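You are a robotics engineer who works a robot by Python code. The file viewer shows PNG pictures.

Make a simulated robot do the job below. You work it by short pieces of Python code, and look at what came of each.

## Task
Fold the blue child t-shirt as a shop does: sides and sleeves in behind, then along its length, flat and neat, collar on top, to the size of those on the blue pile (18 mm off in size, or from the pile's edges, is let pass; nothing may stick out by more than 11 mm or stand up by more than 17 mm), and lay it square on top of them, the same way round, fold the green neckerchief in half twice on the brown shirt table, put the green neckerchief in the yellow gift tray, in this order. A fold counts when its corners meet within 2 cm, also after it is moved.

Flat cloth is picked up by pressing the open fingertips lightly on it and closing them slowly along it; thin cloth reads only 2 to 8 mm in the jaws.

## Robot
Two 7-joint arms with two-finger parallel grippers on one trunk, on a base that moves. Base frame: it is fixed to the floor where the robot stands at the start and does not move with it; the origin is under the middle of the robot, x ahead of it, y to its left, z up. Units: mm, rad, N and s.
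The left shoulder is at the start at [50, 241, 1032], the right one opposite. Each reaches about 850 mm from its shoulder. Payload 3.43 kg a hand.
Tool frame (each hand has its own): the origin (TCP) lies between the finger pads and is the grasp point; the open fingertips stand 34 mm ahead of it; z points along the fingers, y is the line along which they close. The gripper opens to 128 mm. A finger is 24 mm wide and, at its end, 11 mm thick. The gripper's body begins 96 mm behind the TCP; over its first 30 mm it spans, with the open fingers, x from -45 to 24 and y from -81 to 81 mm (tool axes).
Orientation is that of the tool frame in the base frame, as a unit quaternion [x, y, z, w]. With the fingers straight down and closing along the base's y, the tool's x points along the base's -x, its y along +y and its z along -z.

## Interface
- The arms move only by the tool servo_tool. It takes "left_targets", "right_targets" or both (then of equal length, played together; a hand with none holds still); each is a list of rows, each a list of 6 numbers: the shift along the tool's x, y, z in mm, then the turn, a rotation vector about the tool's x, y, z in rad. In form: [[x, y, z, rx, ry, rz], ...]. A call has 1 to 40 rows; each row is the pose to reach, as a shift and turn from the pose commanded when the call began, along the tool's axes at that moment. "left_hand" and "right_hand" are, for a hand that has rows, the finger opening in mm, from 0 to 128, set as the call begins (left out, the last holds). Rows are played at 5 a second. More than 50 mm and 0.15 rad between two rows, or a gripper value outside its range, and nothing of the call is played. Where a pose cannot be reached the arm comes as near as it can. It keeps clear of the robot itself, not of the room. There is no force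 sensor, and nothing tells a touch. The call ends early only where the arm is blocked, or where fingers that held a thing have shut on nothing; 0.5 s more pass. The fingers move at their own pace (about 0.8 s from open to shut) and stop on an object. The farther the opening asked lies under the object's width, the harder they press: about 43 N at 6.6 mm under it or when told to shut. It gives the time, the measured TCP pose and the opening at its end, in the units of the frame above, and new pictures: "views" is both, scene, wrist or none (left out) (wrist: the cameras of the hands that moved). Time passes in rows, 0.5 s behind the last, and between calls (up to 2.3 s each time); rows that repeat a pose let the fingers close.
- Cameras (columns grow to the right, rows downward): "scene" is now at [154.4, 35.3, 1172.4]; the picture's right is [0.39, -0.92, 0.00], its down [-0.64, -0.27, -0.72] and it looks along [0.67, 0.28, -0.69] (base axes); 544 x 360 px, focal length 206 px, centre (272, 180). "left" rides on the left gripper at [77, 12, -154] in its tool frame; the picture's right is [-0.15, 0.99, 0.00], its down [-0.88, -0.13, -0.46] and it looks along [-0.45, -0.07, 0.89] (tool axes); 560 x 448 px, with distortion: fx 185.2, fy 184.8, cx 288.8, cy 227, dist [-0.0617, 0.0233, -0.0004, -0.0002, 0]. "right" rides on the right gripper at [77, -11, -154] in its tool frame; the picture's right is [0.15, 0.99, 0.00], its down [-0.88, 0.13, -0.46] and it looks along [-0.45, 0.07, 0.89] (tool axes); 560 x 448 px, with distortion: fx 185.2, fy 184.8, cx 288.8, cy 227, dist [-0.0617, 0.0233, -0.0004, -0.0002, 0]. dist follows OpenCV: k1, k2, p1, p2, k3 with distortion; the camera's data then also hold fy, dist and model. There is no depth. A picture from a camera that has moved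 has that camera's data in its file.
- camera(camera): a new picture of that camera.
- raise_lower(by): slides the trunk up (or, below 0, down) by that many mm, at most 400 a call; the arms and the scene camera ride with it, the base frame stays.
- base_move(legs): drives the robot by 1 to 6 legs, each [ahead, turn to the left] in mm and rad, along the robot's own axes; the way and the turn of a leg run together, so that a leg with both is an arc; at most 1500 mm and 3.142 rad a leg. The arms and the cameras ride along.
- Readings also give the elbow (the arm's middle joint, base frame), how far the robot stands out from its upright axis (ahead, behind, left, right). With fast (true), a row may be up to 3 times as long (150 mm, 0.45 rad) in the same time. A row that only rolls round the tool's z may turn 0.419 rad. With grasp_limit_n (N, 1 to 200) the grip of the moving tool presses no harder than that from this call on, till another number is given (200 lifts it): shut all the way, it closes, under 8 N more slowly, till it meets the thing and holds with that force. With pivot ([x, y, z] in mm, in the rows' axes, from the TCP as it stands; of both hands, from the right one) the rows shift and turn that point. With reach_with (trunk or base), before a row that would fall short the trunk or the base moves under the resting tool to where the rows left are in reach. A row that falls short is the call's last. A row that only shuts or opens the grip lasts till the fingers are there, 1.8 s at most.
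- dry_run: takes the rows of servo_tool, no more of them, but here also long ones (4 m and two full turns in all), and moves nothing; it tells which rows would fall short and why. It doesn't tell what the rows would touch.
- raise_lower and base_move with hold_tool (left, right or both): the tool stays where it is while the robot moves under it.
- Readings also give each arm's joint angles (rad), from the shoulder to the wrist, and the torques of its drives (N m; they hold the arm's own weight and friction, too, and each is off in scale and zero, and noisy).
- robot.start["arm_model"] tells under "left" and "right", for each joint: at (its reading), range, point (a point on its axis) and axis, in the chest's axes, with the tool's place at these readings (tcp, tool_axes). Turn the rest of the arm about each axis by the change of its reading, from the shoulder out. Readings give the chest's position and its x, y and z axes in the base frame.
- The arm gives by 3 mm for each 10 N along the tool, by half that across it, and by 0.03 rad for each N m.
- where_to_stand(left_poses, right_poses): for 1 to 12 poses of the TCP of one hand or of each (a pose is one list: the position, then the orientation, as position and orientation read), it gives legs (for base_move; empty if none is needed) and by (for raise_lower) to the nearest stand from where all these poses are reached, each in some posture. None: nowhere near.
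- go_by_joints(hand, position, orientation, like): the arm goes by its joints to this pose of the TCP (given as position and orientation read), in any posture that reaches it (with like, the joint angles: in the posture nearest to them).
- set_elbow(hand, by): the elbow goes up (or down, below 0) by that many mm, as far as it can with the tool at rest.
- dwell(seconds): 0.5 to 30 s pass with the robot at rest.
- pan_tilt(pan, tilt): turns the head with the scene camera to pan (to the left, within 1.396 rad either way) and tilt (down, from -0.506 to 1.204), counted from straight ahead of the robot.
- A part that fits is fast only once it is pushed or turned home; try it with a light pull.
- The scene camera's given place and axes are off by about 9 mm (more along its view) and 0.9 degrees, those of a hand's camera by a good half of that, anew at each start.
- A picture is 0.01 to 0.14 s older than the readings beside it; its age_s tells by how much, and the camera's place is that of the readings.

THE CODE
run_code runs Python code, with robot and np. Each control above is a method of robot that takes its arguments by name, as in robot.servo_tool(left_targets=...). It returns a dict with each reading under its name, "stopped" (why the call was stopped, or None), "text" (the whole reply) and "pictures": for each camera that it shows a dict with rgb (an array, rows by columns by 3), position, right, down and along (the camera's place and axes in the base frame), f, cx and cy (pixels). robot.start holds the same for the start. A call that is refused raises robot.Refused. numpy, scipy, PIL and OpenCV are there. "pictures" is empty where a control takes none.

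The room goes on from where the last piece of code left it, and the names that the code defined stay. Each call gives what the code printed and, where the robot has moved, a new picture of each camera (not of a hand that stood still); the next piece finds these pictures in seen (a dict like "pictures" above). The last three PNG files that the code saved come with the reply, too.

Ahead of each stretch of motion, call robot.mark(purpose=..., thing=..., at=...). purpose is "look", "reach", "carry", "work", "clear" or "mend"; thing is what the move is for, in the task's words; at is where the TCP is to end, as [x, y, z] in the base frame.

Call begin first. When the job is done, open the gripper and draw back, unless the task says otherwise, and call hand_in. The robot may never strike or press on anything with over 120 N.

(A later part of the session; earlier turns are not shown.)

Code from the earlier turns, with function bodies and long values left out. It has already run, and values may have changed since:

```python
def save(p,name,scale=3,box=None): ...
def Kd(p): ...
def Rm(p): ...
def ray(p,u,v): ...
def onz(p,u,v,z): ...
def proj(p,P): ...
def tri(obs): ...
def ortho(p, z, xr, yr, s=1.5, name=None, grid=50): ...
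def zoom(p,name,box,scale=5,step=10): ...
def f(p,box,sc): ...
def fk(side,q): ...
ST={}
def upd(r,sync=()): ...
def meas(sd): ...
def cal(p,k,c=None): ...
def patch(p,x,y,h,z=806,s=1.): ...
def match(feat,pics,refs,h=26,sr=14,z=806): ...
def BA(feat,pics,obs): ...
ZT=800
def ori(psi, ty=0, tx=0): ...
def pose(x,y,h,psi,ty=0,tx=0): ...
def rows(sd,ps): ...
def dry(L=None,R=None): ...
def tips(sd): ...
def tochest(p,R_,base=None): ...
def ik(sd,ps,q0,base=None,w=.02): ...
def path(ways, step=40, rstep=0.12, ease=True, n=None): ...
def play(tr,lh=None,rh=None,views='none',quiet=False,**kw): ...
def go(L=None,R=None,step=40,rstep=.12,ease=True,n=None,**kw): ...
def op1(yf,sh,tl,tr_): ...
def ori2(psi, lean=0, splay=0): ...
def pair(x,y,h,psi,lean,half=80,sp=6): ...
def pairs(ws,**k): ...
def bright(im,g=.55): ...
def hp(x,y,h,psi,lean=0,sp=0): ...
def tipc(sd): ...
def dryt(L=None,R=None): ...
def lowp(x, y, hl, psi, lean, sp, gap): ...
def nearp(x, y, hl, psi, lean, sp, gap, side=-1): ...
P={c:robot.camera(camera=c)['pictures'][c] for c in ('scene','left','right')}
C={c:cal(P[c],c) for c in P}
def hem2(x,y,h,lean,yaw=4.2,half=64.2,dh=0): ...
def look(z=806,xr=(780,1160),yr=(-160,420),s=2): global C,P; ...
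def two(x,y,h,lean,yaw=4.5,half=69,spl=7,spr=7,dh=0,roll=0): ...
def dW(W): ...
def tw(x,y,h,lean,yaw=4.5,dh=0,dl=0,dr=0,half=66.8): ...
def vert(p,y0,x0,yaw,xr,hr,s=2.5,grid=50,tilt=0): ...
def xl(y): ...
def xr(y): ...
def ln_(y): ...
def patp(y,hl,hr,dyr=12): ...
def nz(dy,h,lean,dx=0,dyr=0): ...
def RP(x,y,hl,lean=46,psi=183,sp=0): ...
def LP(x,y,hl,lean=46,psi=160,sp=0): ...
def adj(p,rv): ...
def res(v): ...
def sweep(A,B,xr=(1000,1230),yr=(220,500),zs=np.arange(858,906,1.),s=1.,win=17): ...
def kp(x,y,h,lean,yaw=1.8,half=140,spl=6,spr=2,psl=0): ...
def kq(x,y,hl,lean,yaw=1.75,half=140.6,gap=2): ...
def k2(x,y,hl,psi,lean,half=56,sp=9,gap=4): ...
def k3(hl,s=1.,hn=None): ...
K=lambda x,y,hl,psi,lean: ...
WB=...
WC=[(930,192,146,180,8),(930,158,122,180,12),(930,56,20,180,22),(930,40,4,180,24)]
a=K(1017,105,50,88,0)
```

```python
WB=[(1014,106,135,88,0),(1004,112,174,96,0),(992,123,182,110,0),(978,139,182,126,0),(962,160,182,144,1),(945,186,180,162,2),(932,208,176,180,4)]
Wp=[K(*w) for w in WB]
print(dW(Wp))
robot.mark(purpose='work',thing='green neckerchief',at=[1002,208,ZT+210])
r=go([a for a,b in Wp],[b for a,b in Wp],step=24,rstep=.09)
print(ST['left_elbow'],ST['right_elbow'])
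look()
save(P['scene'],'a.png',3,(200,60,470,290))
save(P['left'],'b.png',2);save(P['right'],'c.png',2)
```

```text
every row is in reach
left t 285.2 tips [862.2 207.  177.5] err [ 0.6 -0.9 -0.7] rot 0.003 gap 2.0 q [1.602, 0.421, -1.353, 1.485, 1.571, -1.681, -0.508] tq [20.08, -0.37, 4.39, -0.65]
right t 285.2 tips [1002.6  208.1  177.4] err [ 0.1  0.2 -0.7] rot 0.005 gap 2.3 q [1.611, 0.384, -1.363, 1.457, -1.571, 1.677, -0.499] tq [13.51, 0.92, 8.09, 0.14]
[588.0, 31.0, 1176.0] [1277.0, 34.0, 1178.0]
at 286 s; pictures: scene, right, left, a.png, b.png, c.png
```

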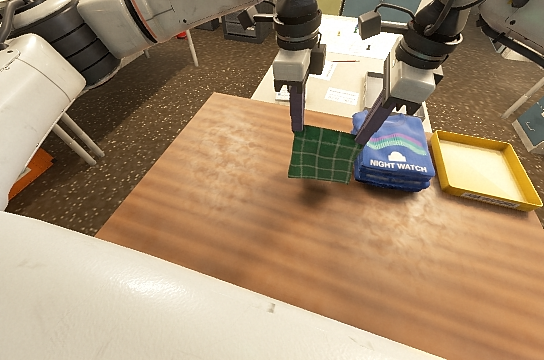

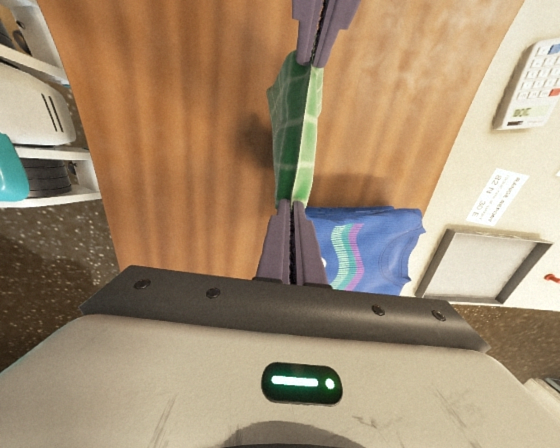

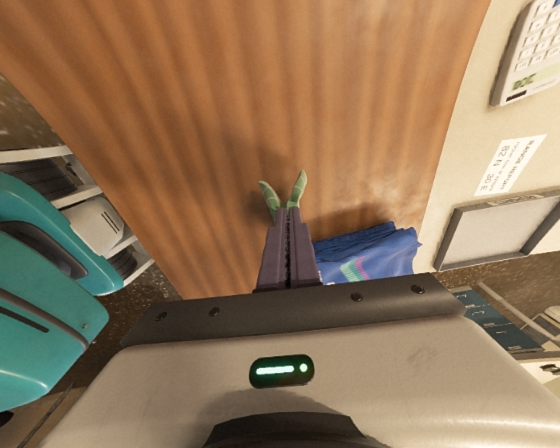

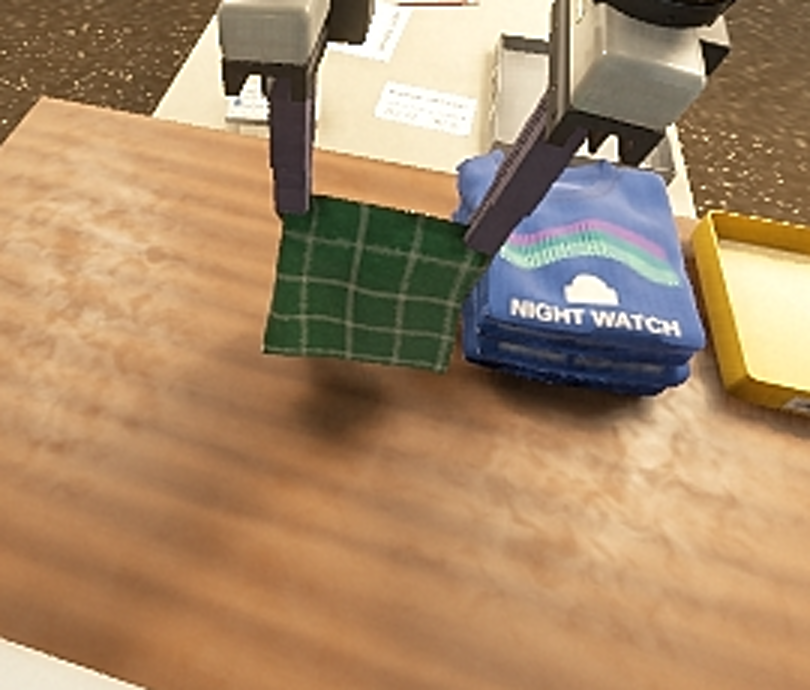

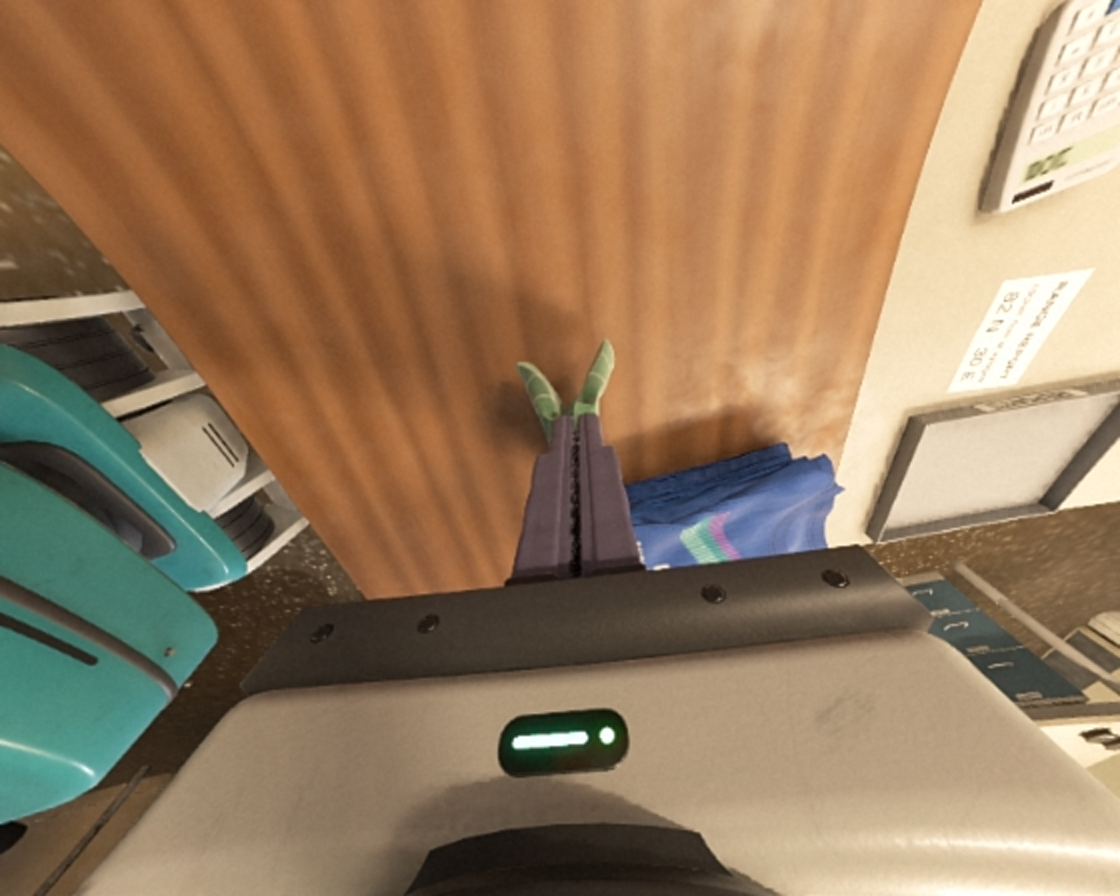

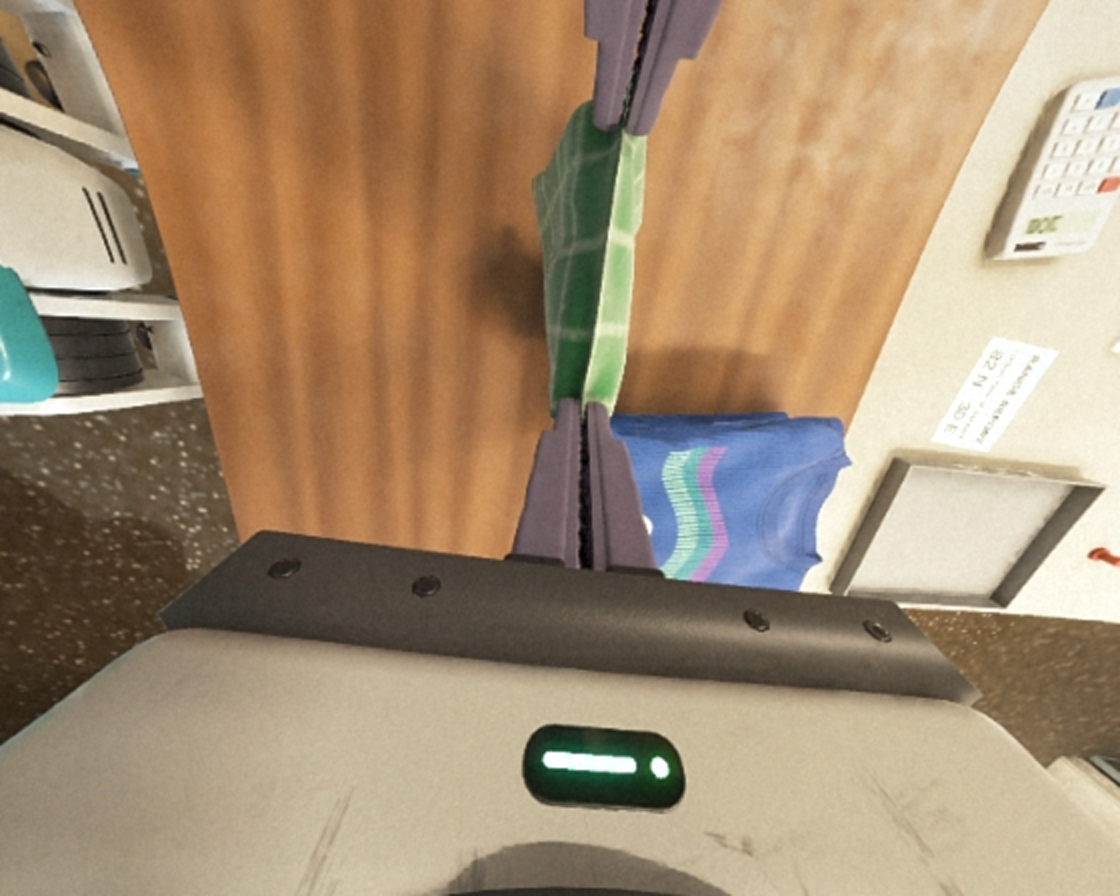

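```python
save(bright(P['scene']['rgb']) if False else P['scene'],'a.png',8,(275,115,375,200))
save(P['left'],'b.png',8,(240,150,340,240));save(P['right'],'c.png',6,(240,30,350,220))
```

```text
at 286 s; pictures: a.png, b.png, c.png
```

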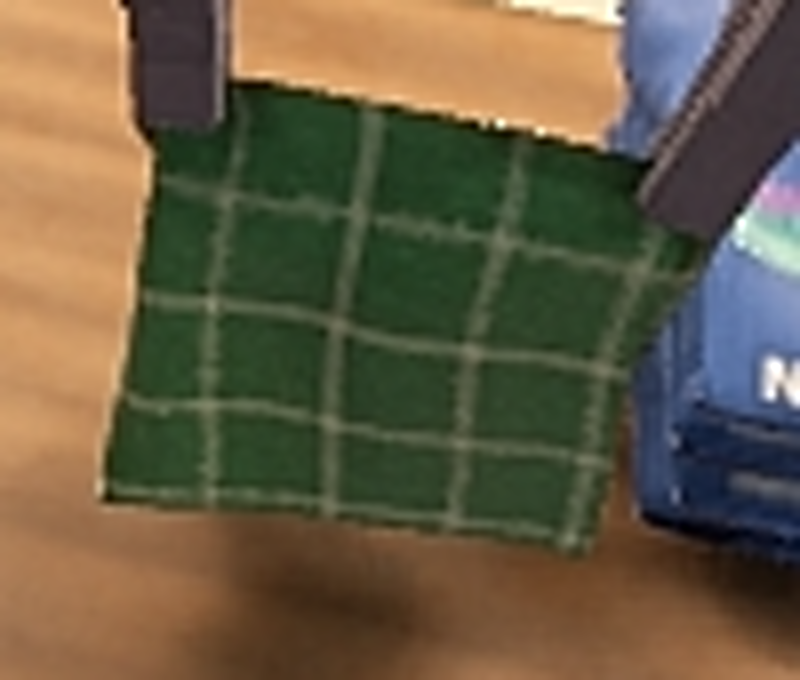

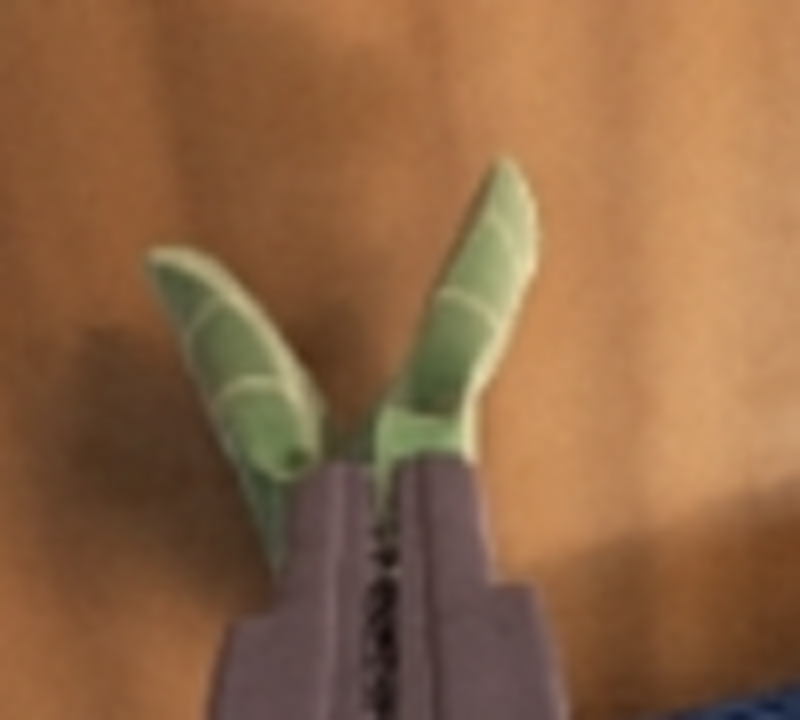

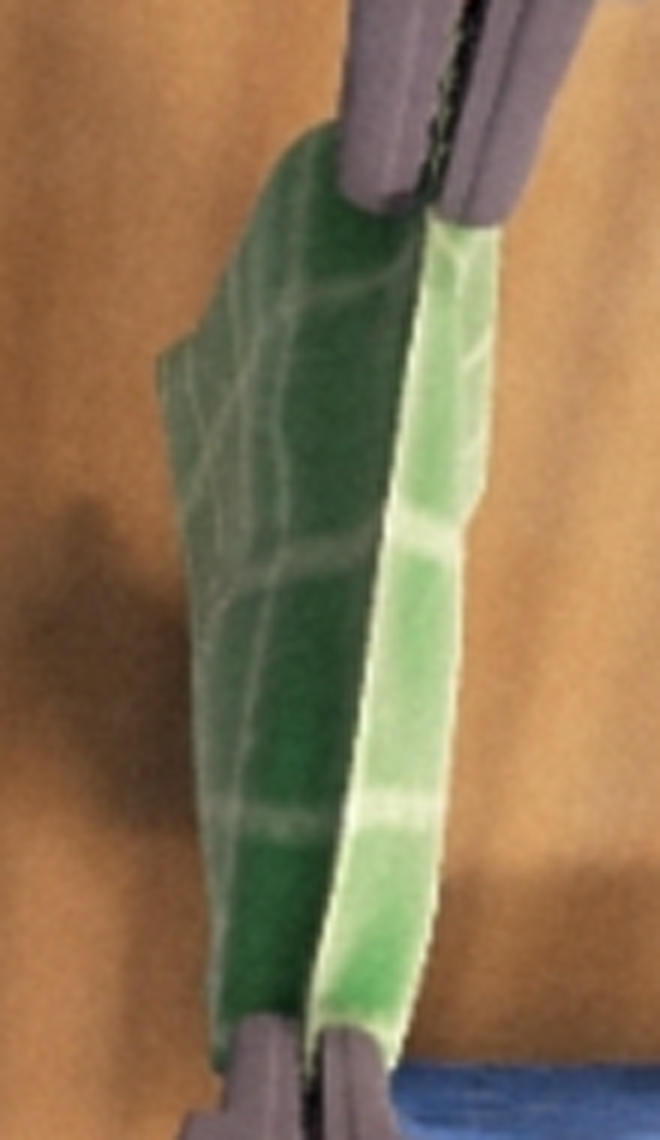

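```python
fs=f(C['scene'],(275,115),8);fl=f(C['left'],(240,150),8);fr=f(C['right'],(240,30),6)
print('near-left corner',tri([fs(102,500),fl(145,255),fr(157,358)]))
print('near-left corner hands',tri([fl(145,255),fr(157,358)]))
print('far-left corner',tri([fl(505,152),fr(490,300)]))
for y in (195,205,215):
    o,r_=ray(*fs(588,553));t=(y-o[1])/r_[1];print('near-right at y',y,(o+t*r_).round(0))
WC=[(932,208,158,180,14),(932,185,146,180,20),(932,150,132,180,22),(932,120,108,180,22),(932,46,20,180,24),(932,30,4,180,24)]
print(dW([K(*w) for w in WC]))
```

```text
near-left corner (array([860.9604, 163.1212, 838.7984]), [array([-0.2,  0.2]), array([-0.9,  0.6]), array([1.5, 0.2])])
near-left corner hands (array([860.7333, 162.6469, 836.4651]), [array([-1.1,  0.1]), array([1.3, 0.4])])
far-left corner (array([843.9252, 239.5857, 863.7808]), [array([-2. ,  0.1]), array([2.3, 0.6])])
near-right at y 195 [1022.  195.  834.]
near-right at y 205 [1025.  205.  822.]
near-right at y 215 [1028.  215.  809.]
every row is in reach
at 287 s; pictures: scene
```

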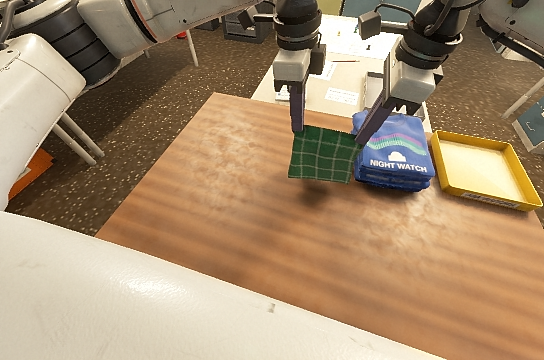

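```python
WC1=[(914,214,174,180,9),(900,238,166,180,16),(898,244,150,180,22),(898,217,136,180,24),(898,170,130,180,24),(898,132,114,180,24)]
WC2=[(898,88,78,180,24),(898,26,20,180,24),(898,6,4,180,24)]
t=dW([K(*w) for w in WC1+WC2]);print(t)
if 'every row' in t:
    Wp=[K(*w) for w in WC1]
    robot.mark(purpose='work',thing='green neckerchief',at=[965,118,ZT+150])
    r=go([a for a,b in Wp],[b for a,b in Wp],step=16,rstep=.09)
    print(ST['left_elbow'],ST['right_elbow'])
    look()
    save(P['scene'],'a.png',5,(230,110,390,250))
    save(P['left'],'b.png',4,(200,100,430,290));save(P['right'],'c.png',4,(200,20,430,290))
```

```text
left hand would fall short: row 8, 9 (row 8: joint 4 at its end (1 is at the shoulder); short by 10.0 mm and 0.0 rad; the last pose is in reach with the trunk moved by 50.0 mm; with reach_with the robot looks for a place from which the rows are in reach)
at 287 s; pictures: scene
```

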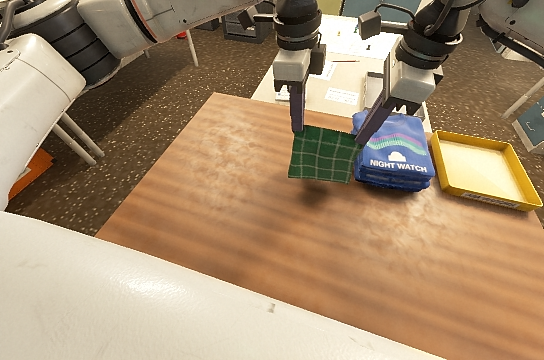

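```python
WC1=[(914,214,174,180,9),(901,242,166,180,16),(900,252,150,180,22),(900,225,136,180,24),(900,178,130,180,24),(900,140,114,180,23)]
for le,ye in ((16,14),(13,14),(10,14),(8,14)):
    WC2=[(900,96,78,180,20),(900,34,20,180,le+2),(900,ye,4,180,le)]
    t=dW([K(*w) for w in WC1+WC2]);print(le,ye,t[:160])
    if 'every row' in t:break
if 'every row' in t:
    Wp=[K(*w) for w in WC1]
    robot.mark(purpose='work',thing='green neckerchief',at=[967,127,ZT+150])
    r=go([a for a,b in Wp],[b for a,b in Wp],step=16,rstep=.09)
    print(ST['left_elbow'],ST['right_elbow'])
    look()
    save(P['scene'],'a.png',5,(230,110,390,250))
    save(P['left'],'b.png',4,(200,100,430,290));save(P['right'],'c.png',4,(200,20,430,290))
```

```text
16 14 every row is in reach
left t 289.9 tips [830.  139.1 120. ] err [ 0.3 -0.7 -0.2] rot 0.007 gap 2.0 q [1.45, 0.721, -1.422, 2.197, 1.157, -1.527, -0.134] tq [15.51, -0.55, 4.04, -0.39]
right t 289.9 tips [971.  139.8 119.9] err [ 0.5 -0.3 -0.4] rot 0.005 gap 2.3 q [1.517, 0.457, -1.501, 2.07, -1.995, 1.543, 0.007] tq [10.22, 0.22, 7.74, -0.29]
[507.0, -15.0, 1136.0] [1298.0, 26.0, 1148.0]
at 290 s; pictures: scene, right, left, a.png, b.png, c.png
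```

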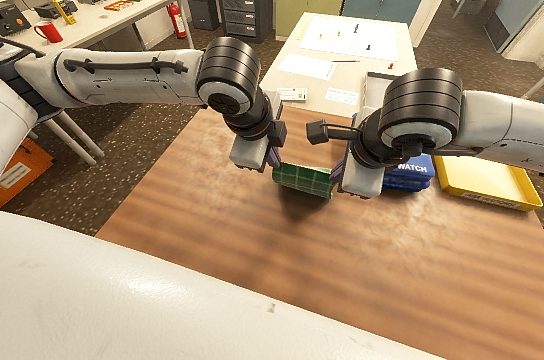

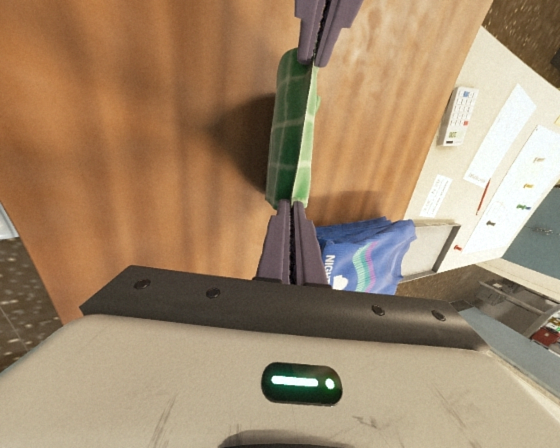

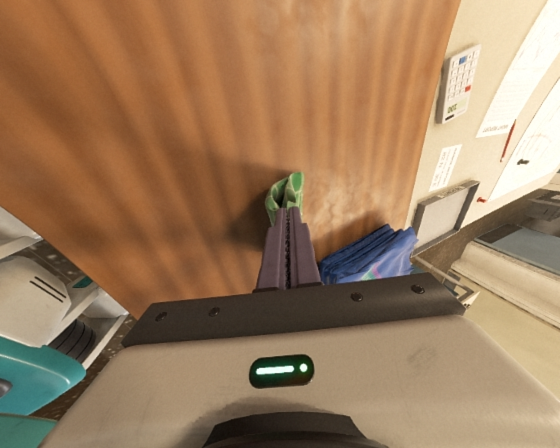

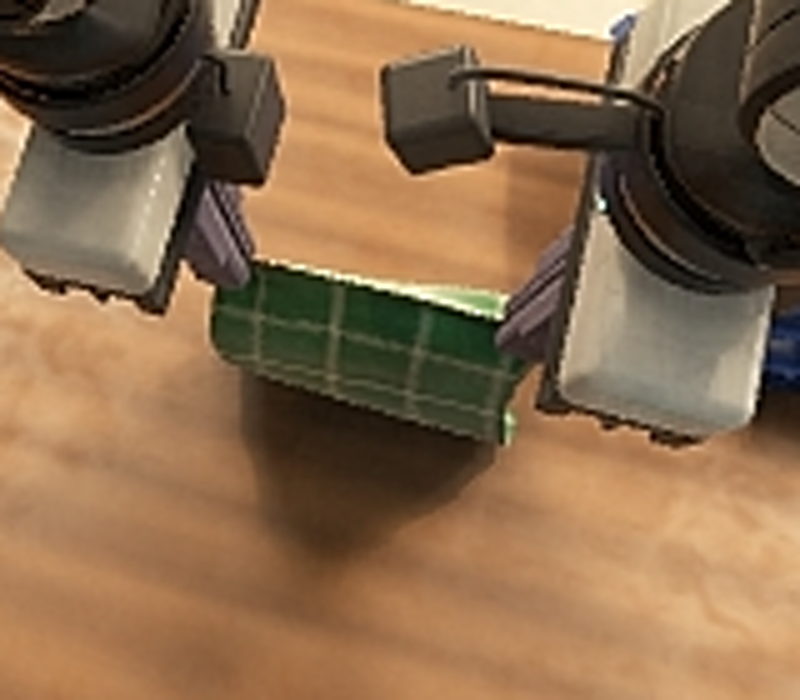

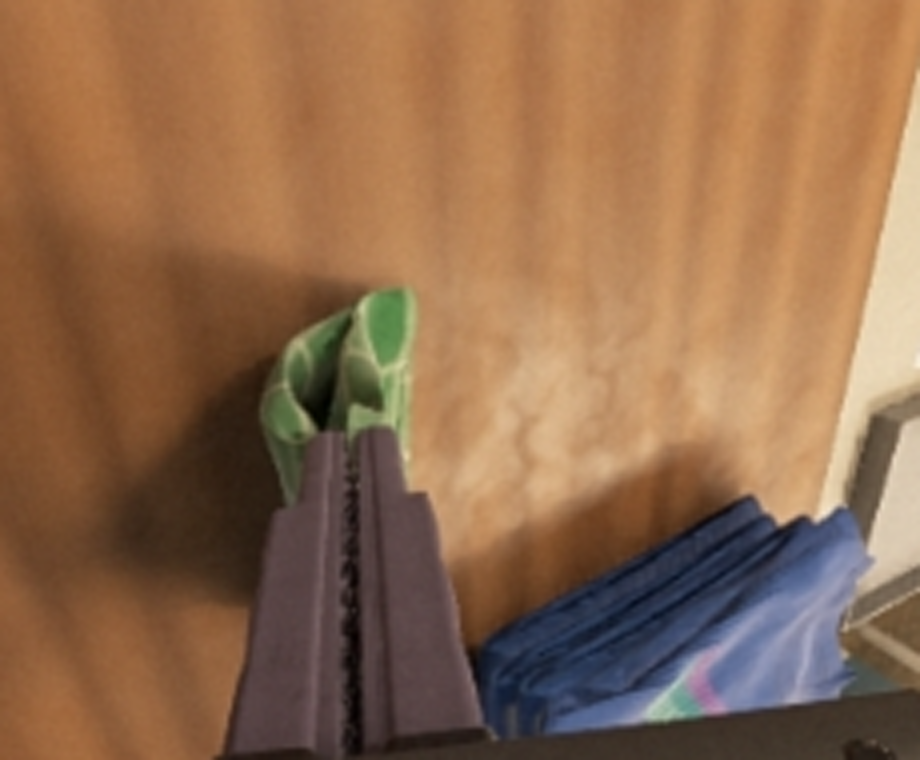

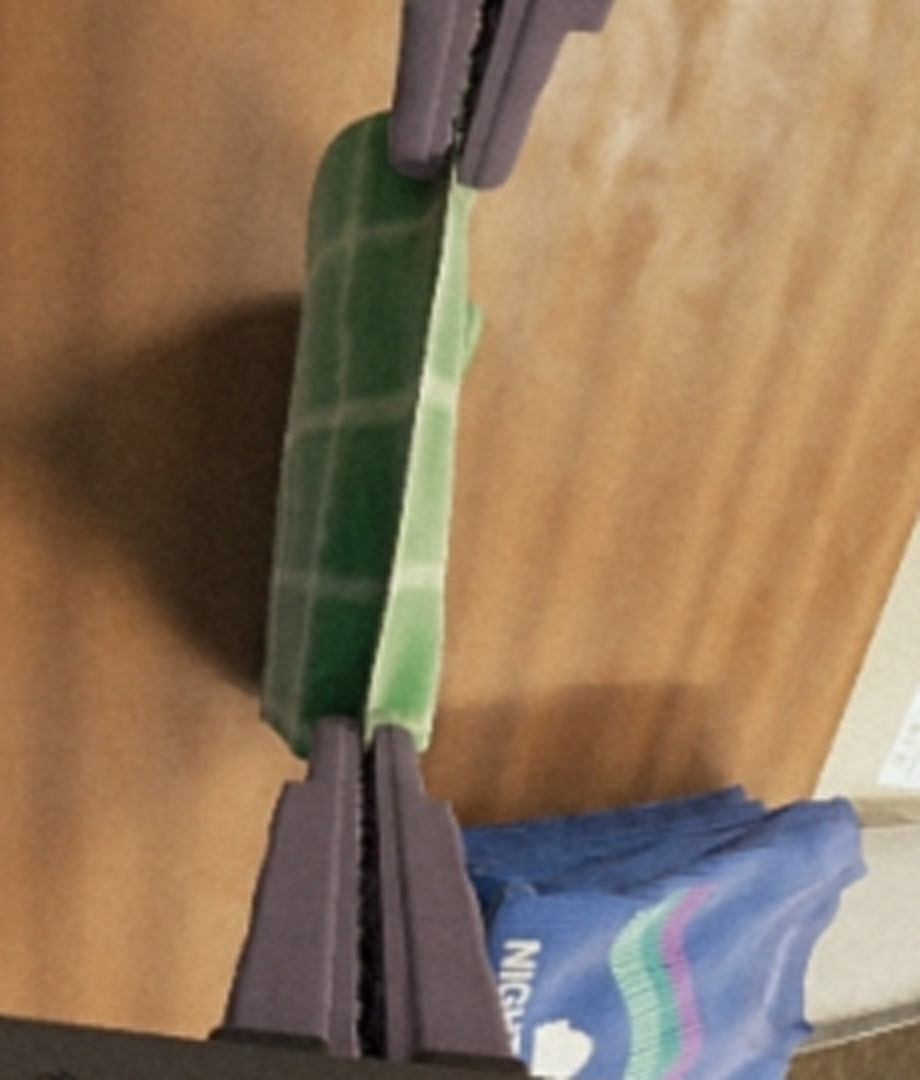

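```python
fs=f(C['scene'],(230,110),5);fl=f(C['left'],(200,100),4);fr=f(C['right'],(200,20),4)
print(tri([fs(505,442),fr(262,715)]))
print(onz(*fs(505,442),801),onz(*fr(262,715),801))
save(P['scene'],'a.png',14,(300,155,355,210));save(P['right'],'c.png',12,(250,165,325,230))
```

```text
(array([982.812 , 139.8393, 828.0708]), [array([-0.4,  0.1]), array([0.2, 0.7])])
[988.002  158.5174 801.    ] [988.6214 148.1559 801.    ]
at 290 s; pictures: a.png, c.png
```

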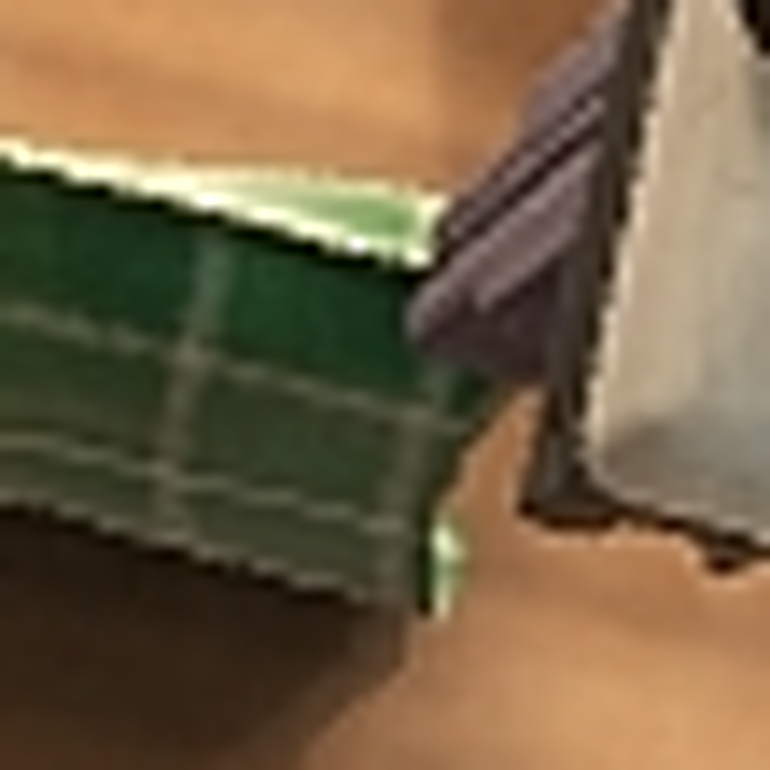

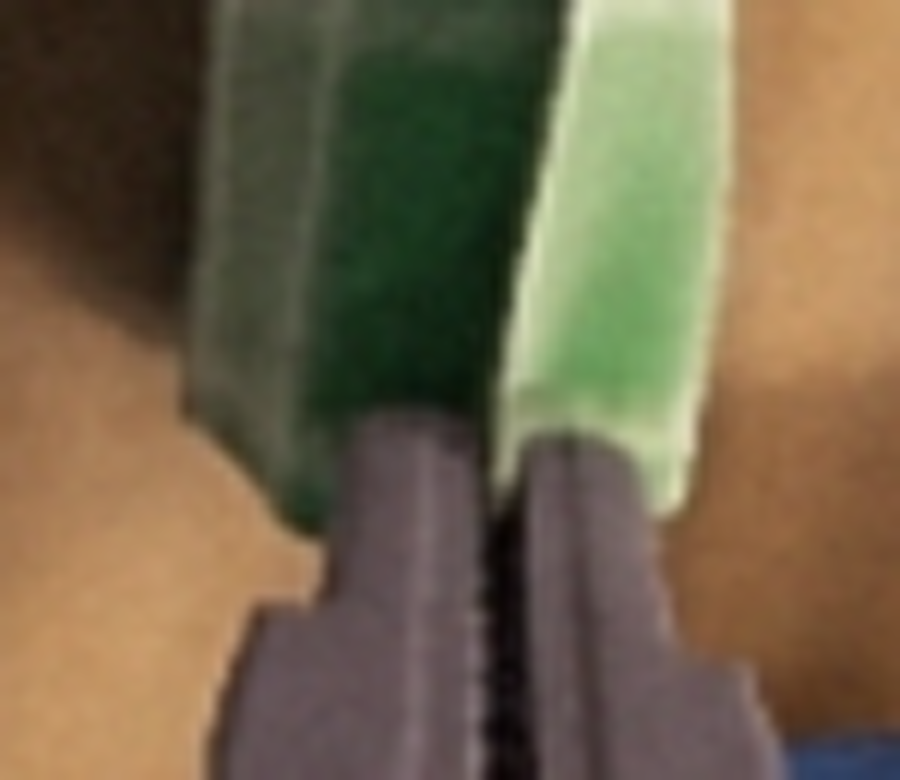

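```python
Wp=[K(*w) for w in WC2];print(WC2)
robot.mark(purpose='work',thing='green neckerchief',at=[967,5,ZT+40])
r=go([a for a,b in Wp],[b for a,b in Wp],step=18,rstep=.09)
print(ST['left_elbow'],ST['right_elbow'])
look()
ortho(C['right'],804,(760,1060),(-60,260),3,'a.png')
save(P['left'],'b.png',3,(160,60,520,300));save(P['right'],'c.png',3,(180,0,520,300))
```

```text
[(900, 96, 78, 180, 20), (900, 34, 20, 180, 18), (900, 14, 4, 180, 16)]
left t 292.8 tips [830.4  13.8  12. ] err [ 0.6 -0.4  3.1] rot 0.009 gap 2.0 q [1.208, 0.745, -1.644, 2.459, 0.855, -1.511, 0.141] tq [8.91, 0.02, 1.36, 0.67]
right t 292.8 tips [971.   13.9   9.4] err [ 0.7 -0.1  0.6] rot 0.001 gap 2.3 q [1.279, 0.429, -1.7, 2.302, -2.232, 1.55, 0.305] tq [8.5, 0.8, 5.63, 2.0]
[501.0, -34.0, 1075.0] [1290.0, 16.0, 1076.0]
at 293 s; pictures: scene, right, left, a.png, b.png, c.png
```

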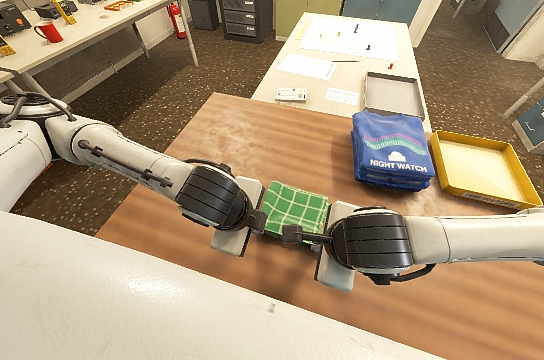

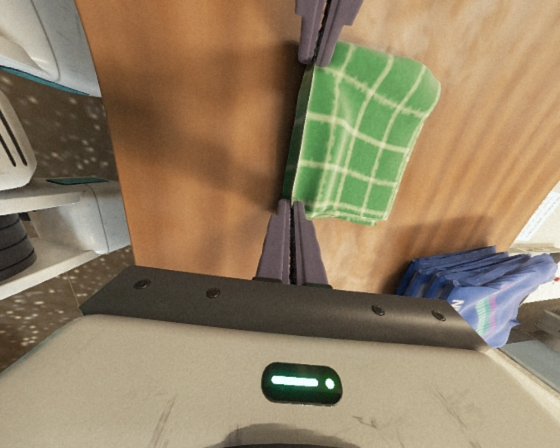

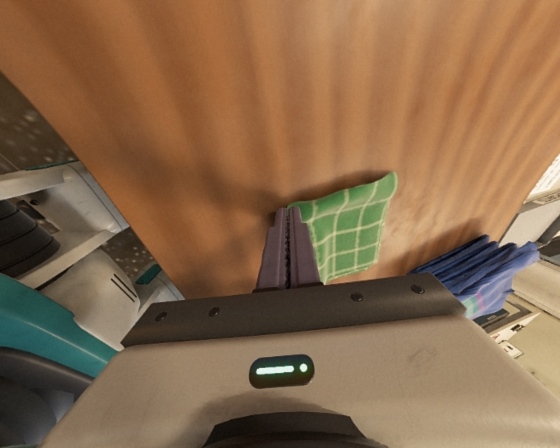

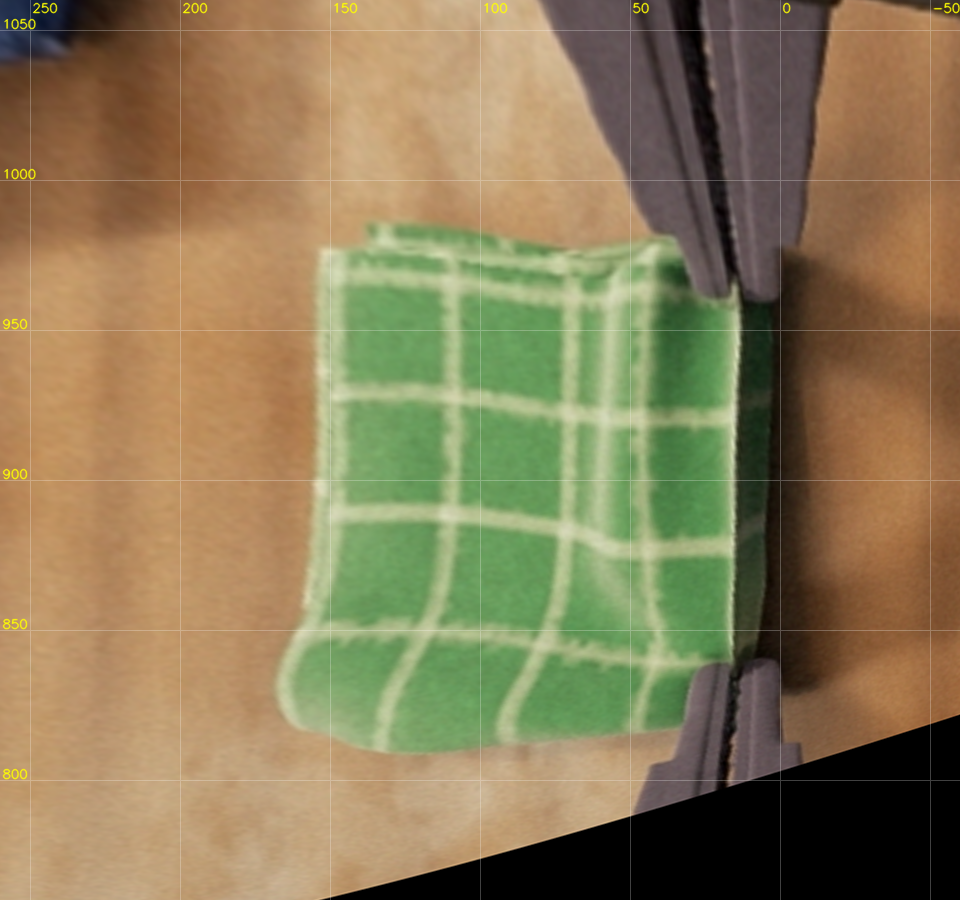

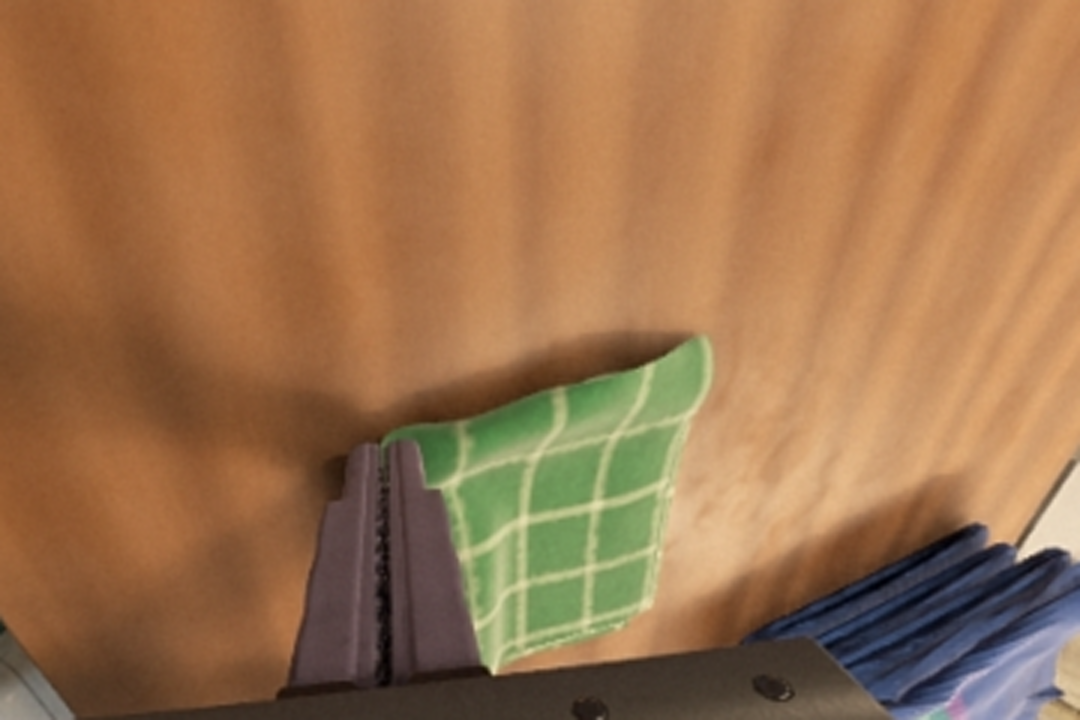

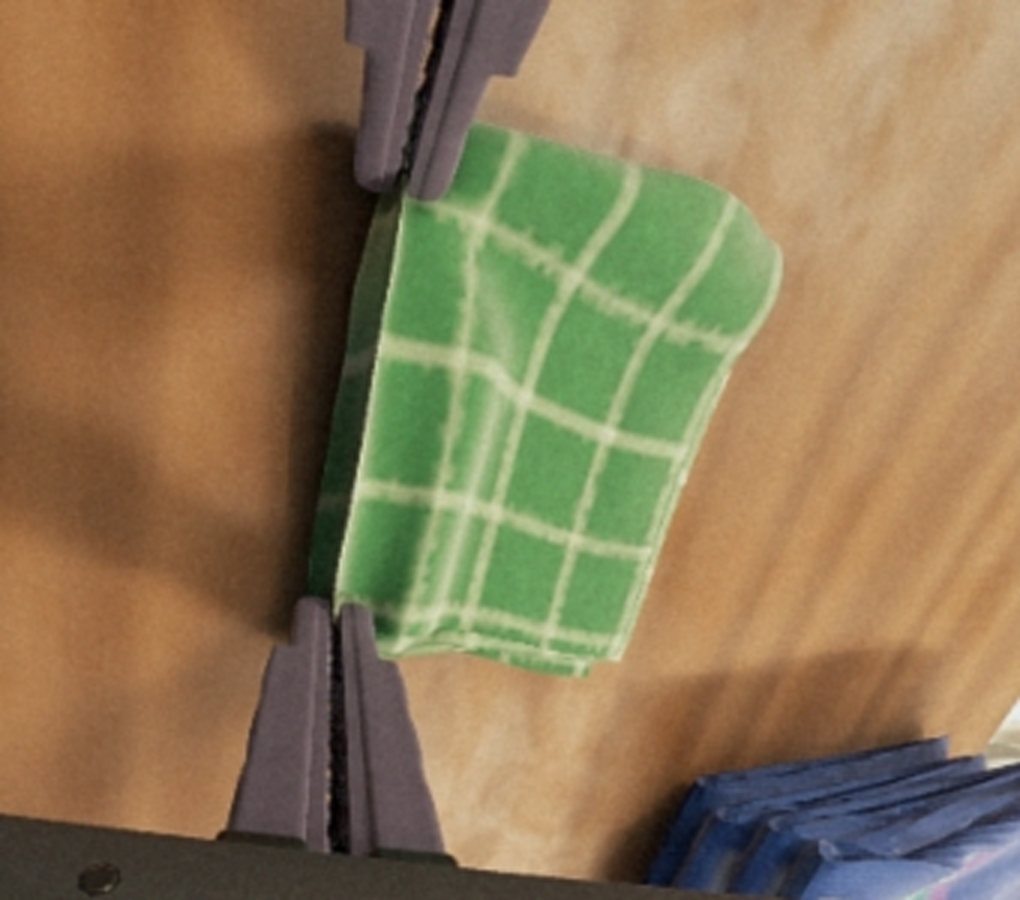

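```python
def avg(cam,n=6):
    ps=[robot.camera(camera=cam)['pictures'][cam] for _ in range(n)]
    p=dict(ps[-1]);p['rgb']=np.mean([q['rgb'].astype(float) for q in ps],0).round().astype(np.uint8)
    return cal(p,cam)
A={c:avg(c) for c in ('scene','left','right')}
save(A['right'],'a.png',14,(335,185,405,240));save(A['left'],'b.png',14,(325,235,395,290));save(A['scene'],'c.png',12,(260,170,345,245))
```

```text
at 293 s; pictures: a.png, b.png, c.png
```

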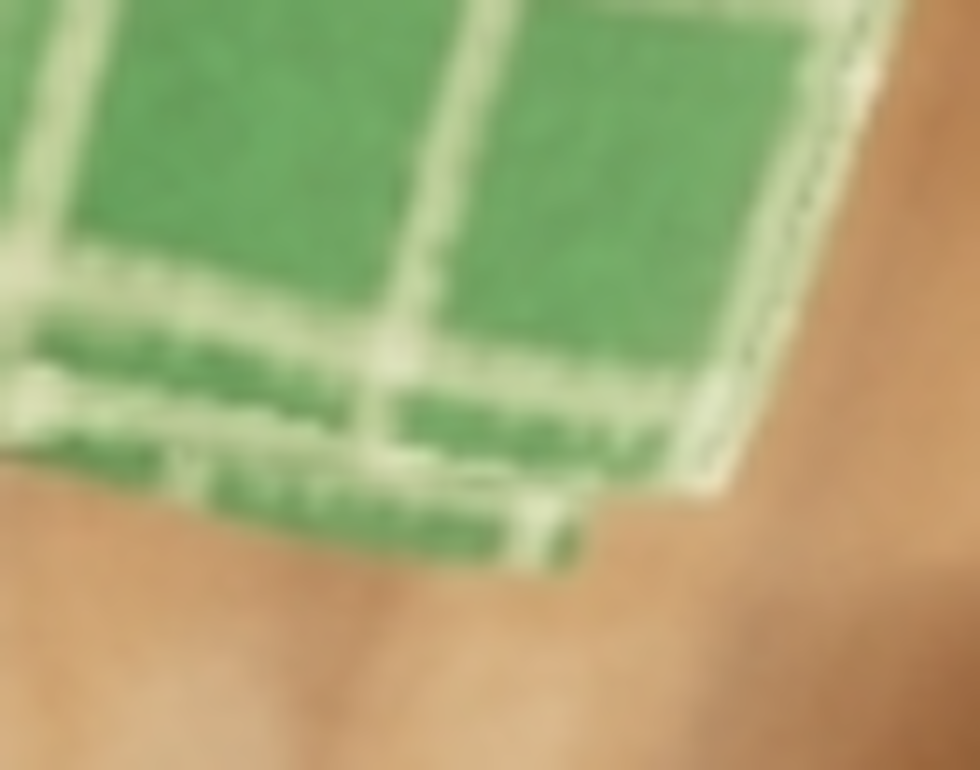

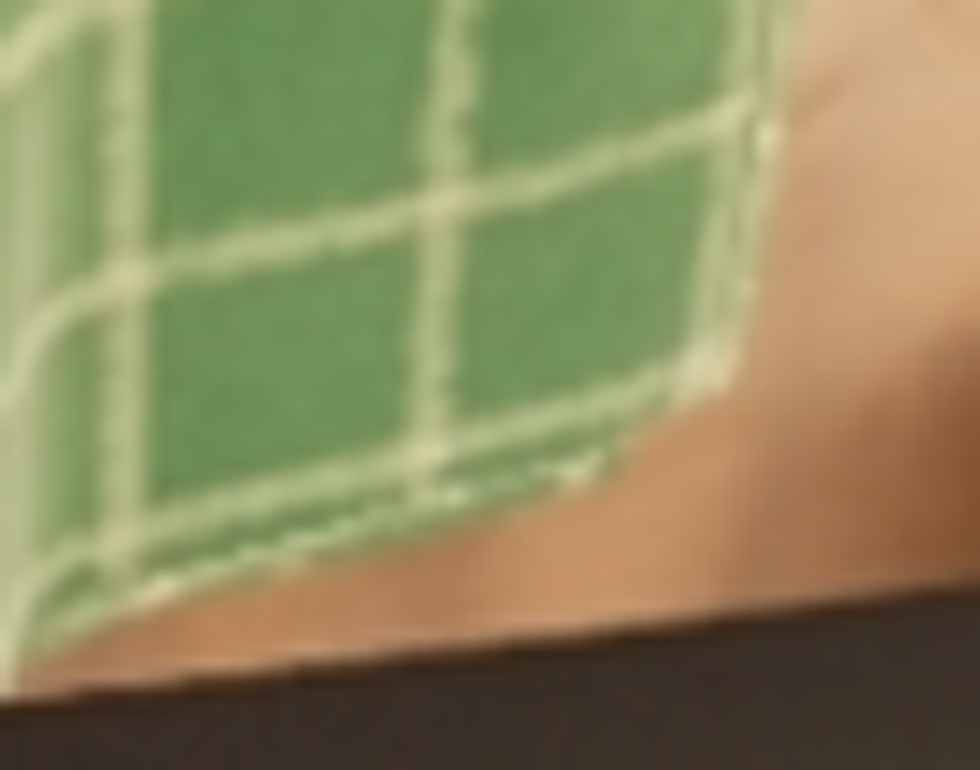

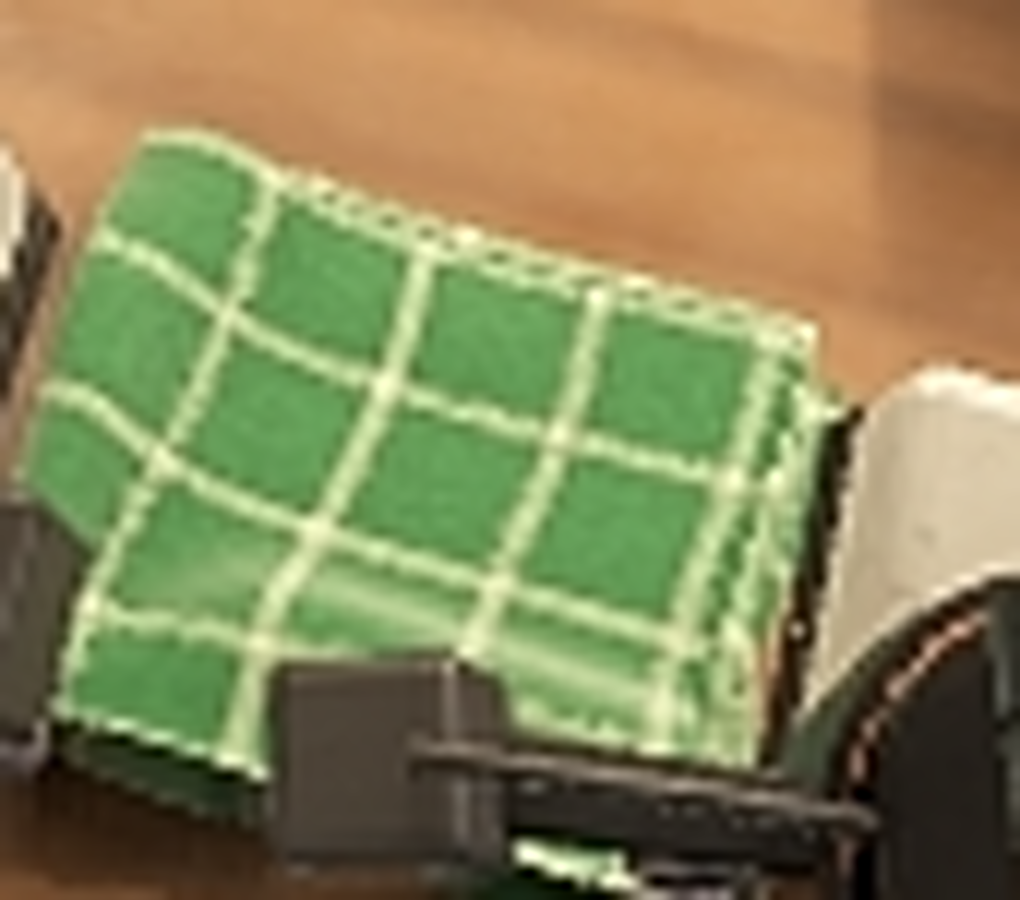

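```python
fr=f(A['right'],(335,185),14);fl=f(A['left'],(325,235),14);fs=f(A['scene'],(260,170),12)
T=tri([fr(722,498),fl(733,392),fs(820,322)]);B=tri([fr(578,578),fl(612,478)])
print(T,B,np.linalg.norm(T[0]-B[0]))
print(tri([fr(722,498),fl(733,392)]))
for z in (802,805,808):print(z,onz(*fr(722,498),z),onz(*fr(578,578),z),'|',onz(*fl(733,392),z),onz(*fl(612,478),z))
print(A['right']['position'],A['left']['position'],A['scene']['position'])
```

```text
(array([980.5479, 162.5194, 797.3801]), [array([0.9, 0.7]), array([-0.4, -0.3]), array([-0.2,  0.2])]) (array([988.7702, 145.569 , 797.6405]), [array([0.2, 0.1]), array([-0.1, -0. ])]) 18.841233299140658
(array([979.7025, 161.2357, 798.0857]), [array([0.8, 0.3]), array([-0.7, -0.2])])
802 [978.0372 155.2826 802.    ] [987.0131 140.7549 802.    ] | [975.6612 158.9085 802.    ] [983.0415 141.9791 802.    ]
805 [977.0348 151.9792 805.    ] [985.866  137.6858 805.    ] | [971.6527 155.9357 805.    ] [978.9135 139.2804 805.    ]
808 [976.0324 148.6759 808.    ] [984.7188 134.6167 808.    ] | [967.6441 152.9628 808.    ] [974.7854 136.5816 808.    ]
[915.8717 -49.5851 988.055 ] [728.0576 -24.7195 987.3065] [ 914.4096 -167.4191 1286.8392]
at 293 s; pictures: none, as the robot has not moved
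```

```python
for le in (20,18,16,14,12,10):
    w=(903,10,36,180,le)
    t=dW([K(*w)]);print(le,t[:120])
    if 'every row' in t:break
robot.mark(purpose='work',thing='green neckerchief',at=[970,2,ZT+75])
a=K(*w)
r=go([a[0]],[a[1]],step=10)
def avgall():
    global A
    A={c:avg(c,4) for c in ('scene','left','right')}
avgall()
ortho(A['right'],804,(760,1060),(-60,260),3,'a.png')
save(A['left'],'b.png',4,(240,130,460,300));save(A['right'],'c.png',4,(240,20,480,260))
```

```text
20 left hand would fall short: row 1 (row 1: joint 4 at its end (1 is at the shoulder); short by 11.0 mm and 0.017 rad; the
18 every row is in reach
left t 294.4 tips [833.6   9.9  41.3] err [1.  0.3 0.2] rot 0.014 gap 2.0 q [1.262, 0.714, -1.585, 2.508, 0.941, -1.59, 0.185] tq [11.74, -0.15, 3.12, 0.92]
right t 294.4 tips [974.    9.5  41.3] err [ 0.6 -0.3  0.1] rot 0.008 gap 2.3 q [1.346, 0.419, -1.655, 2.37, -2.164, 1.614, 0.354] tq [8.6, 0.21, 6.21, 1.23]
at 294 s; pictures: scene, right, left, a.png, b.png, c.png
```

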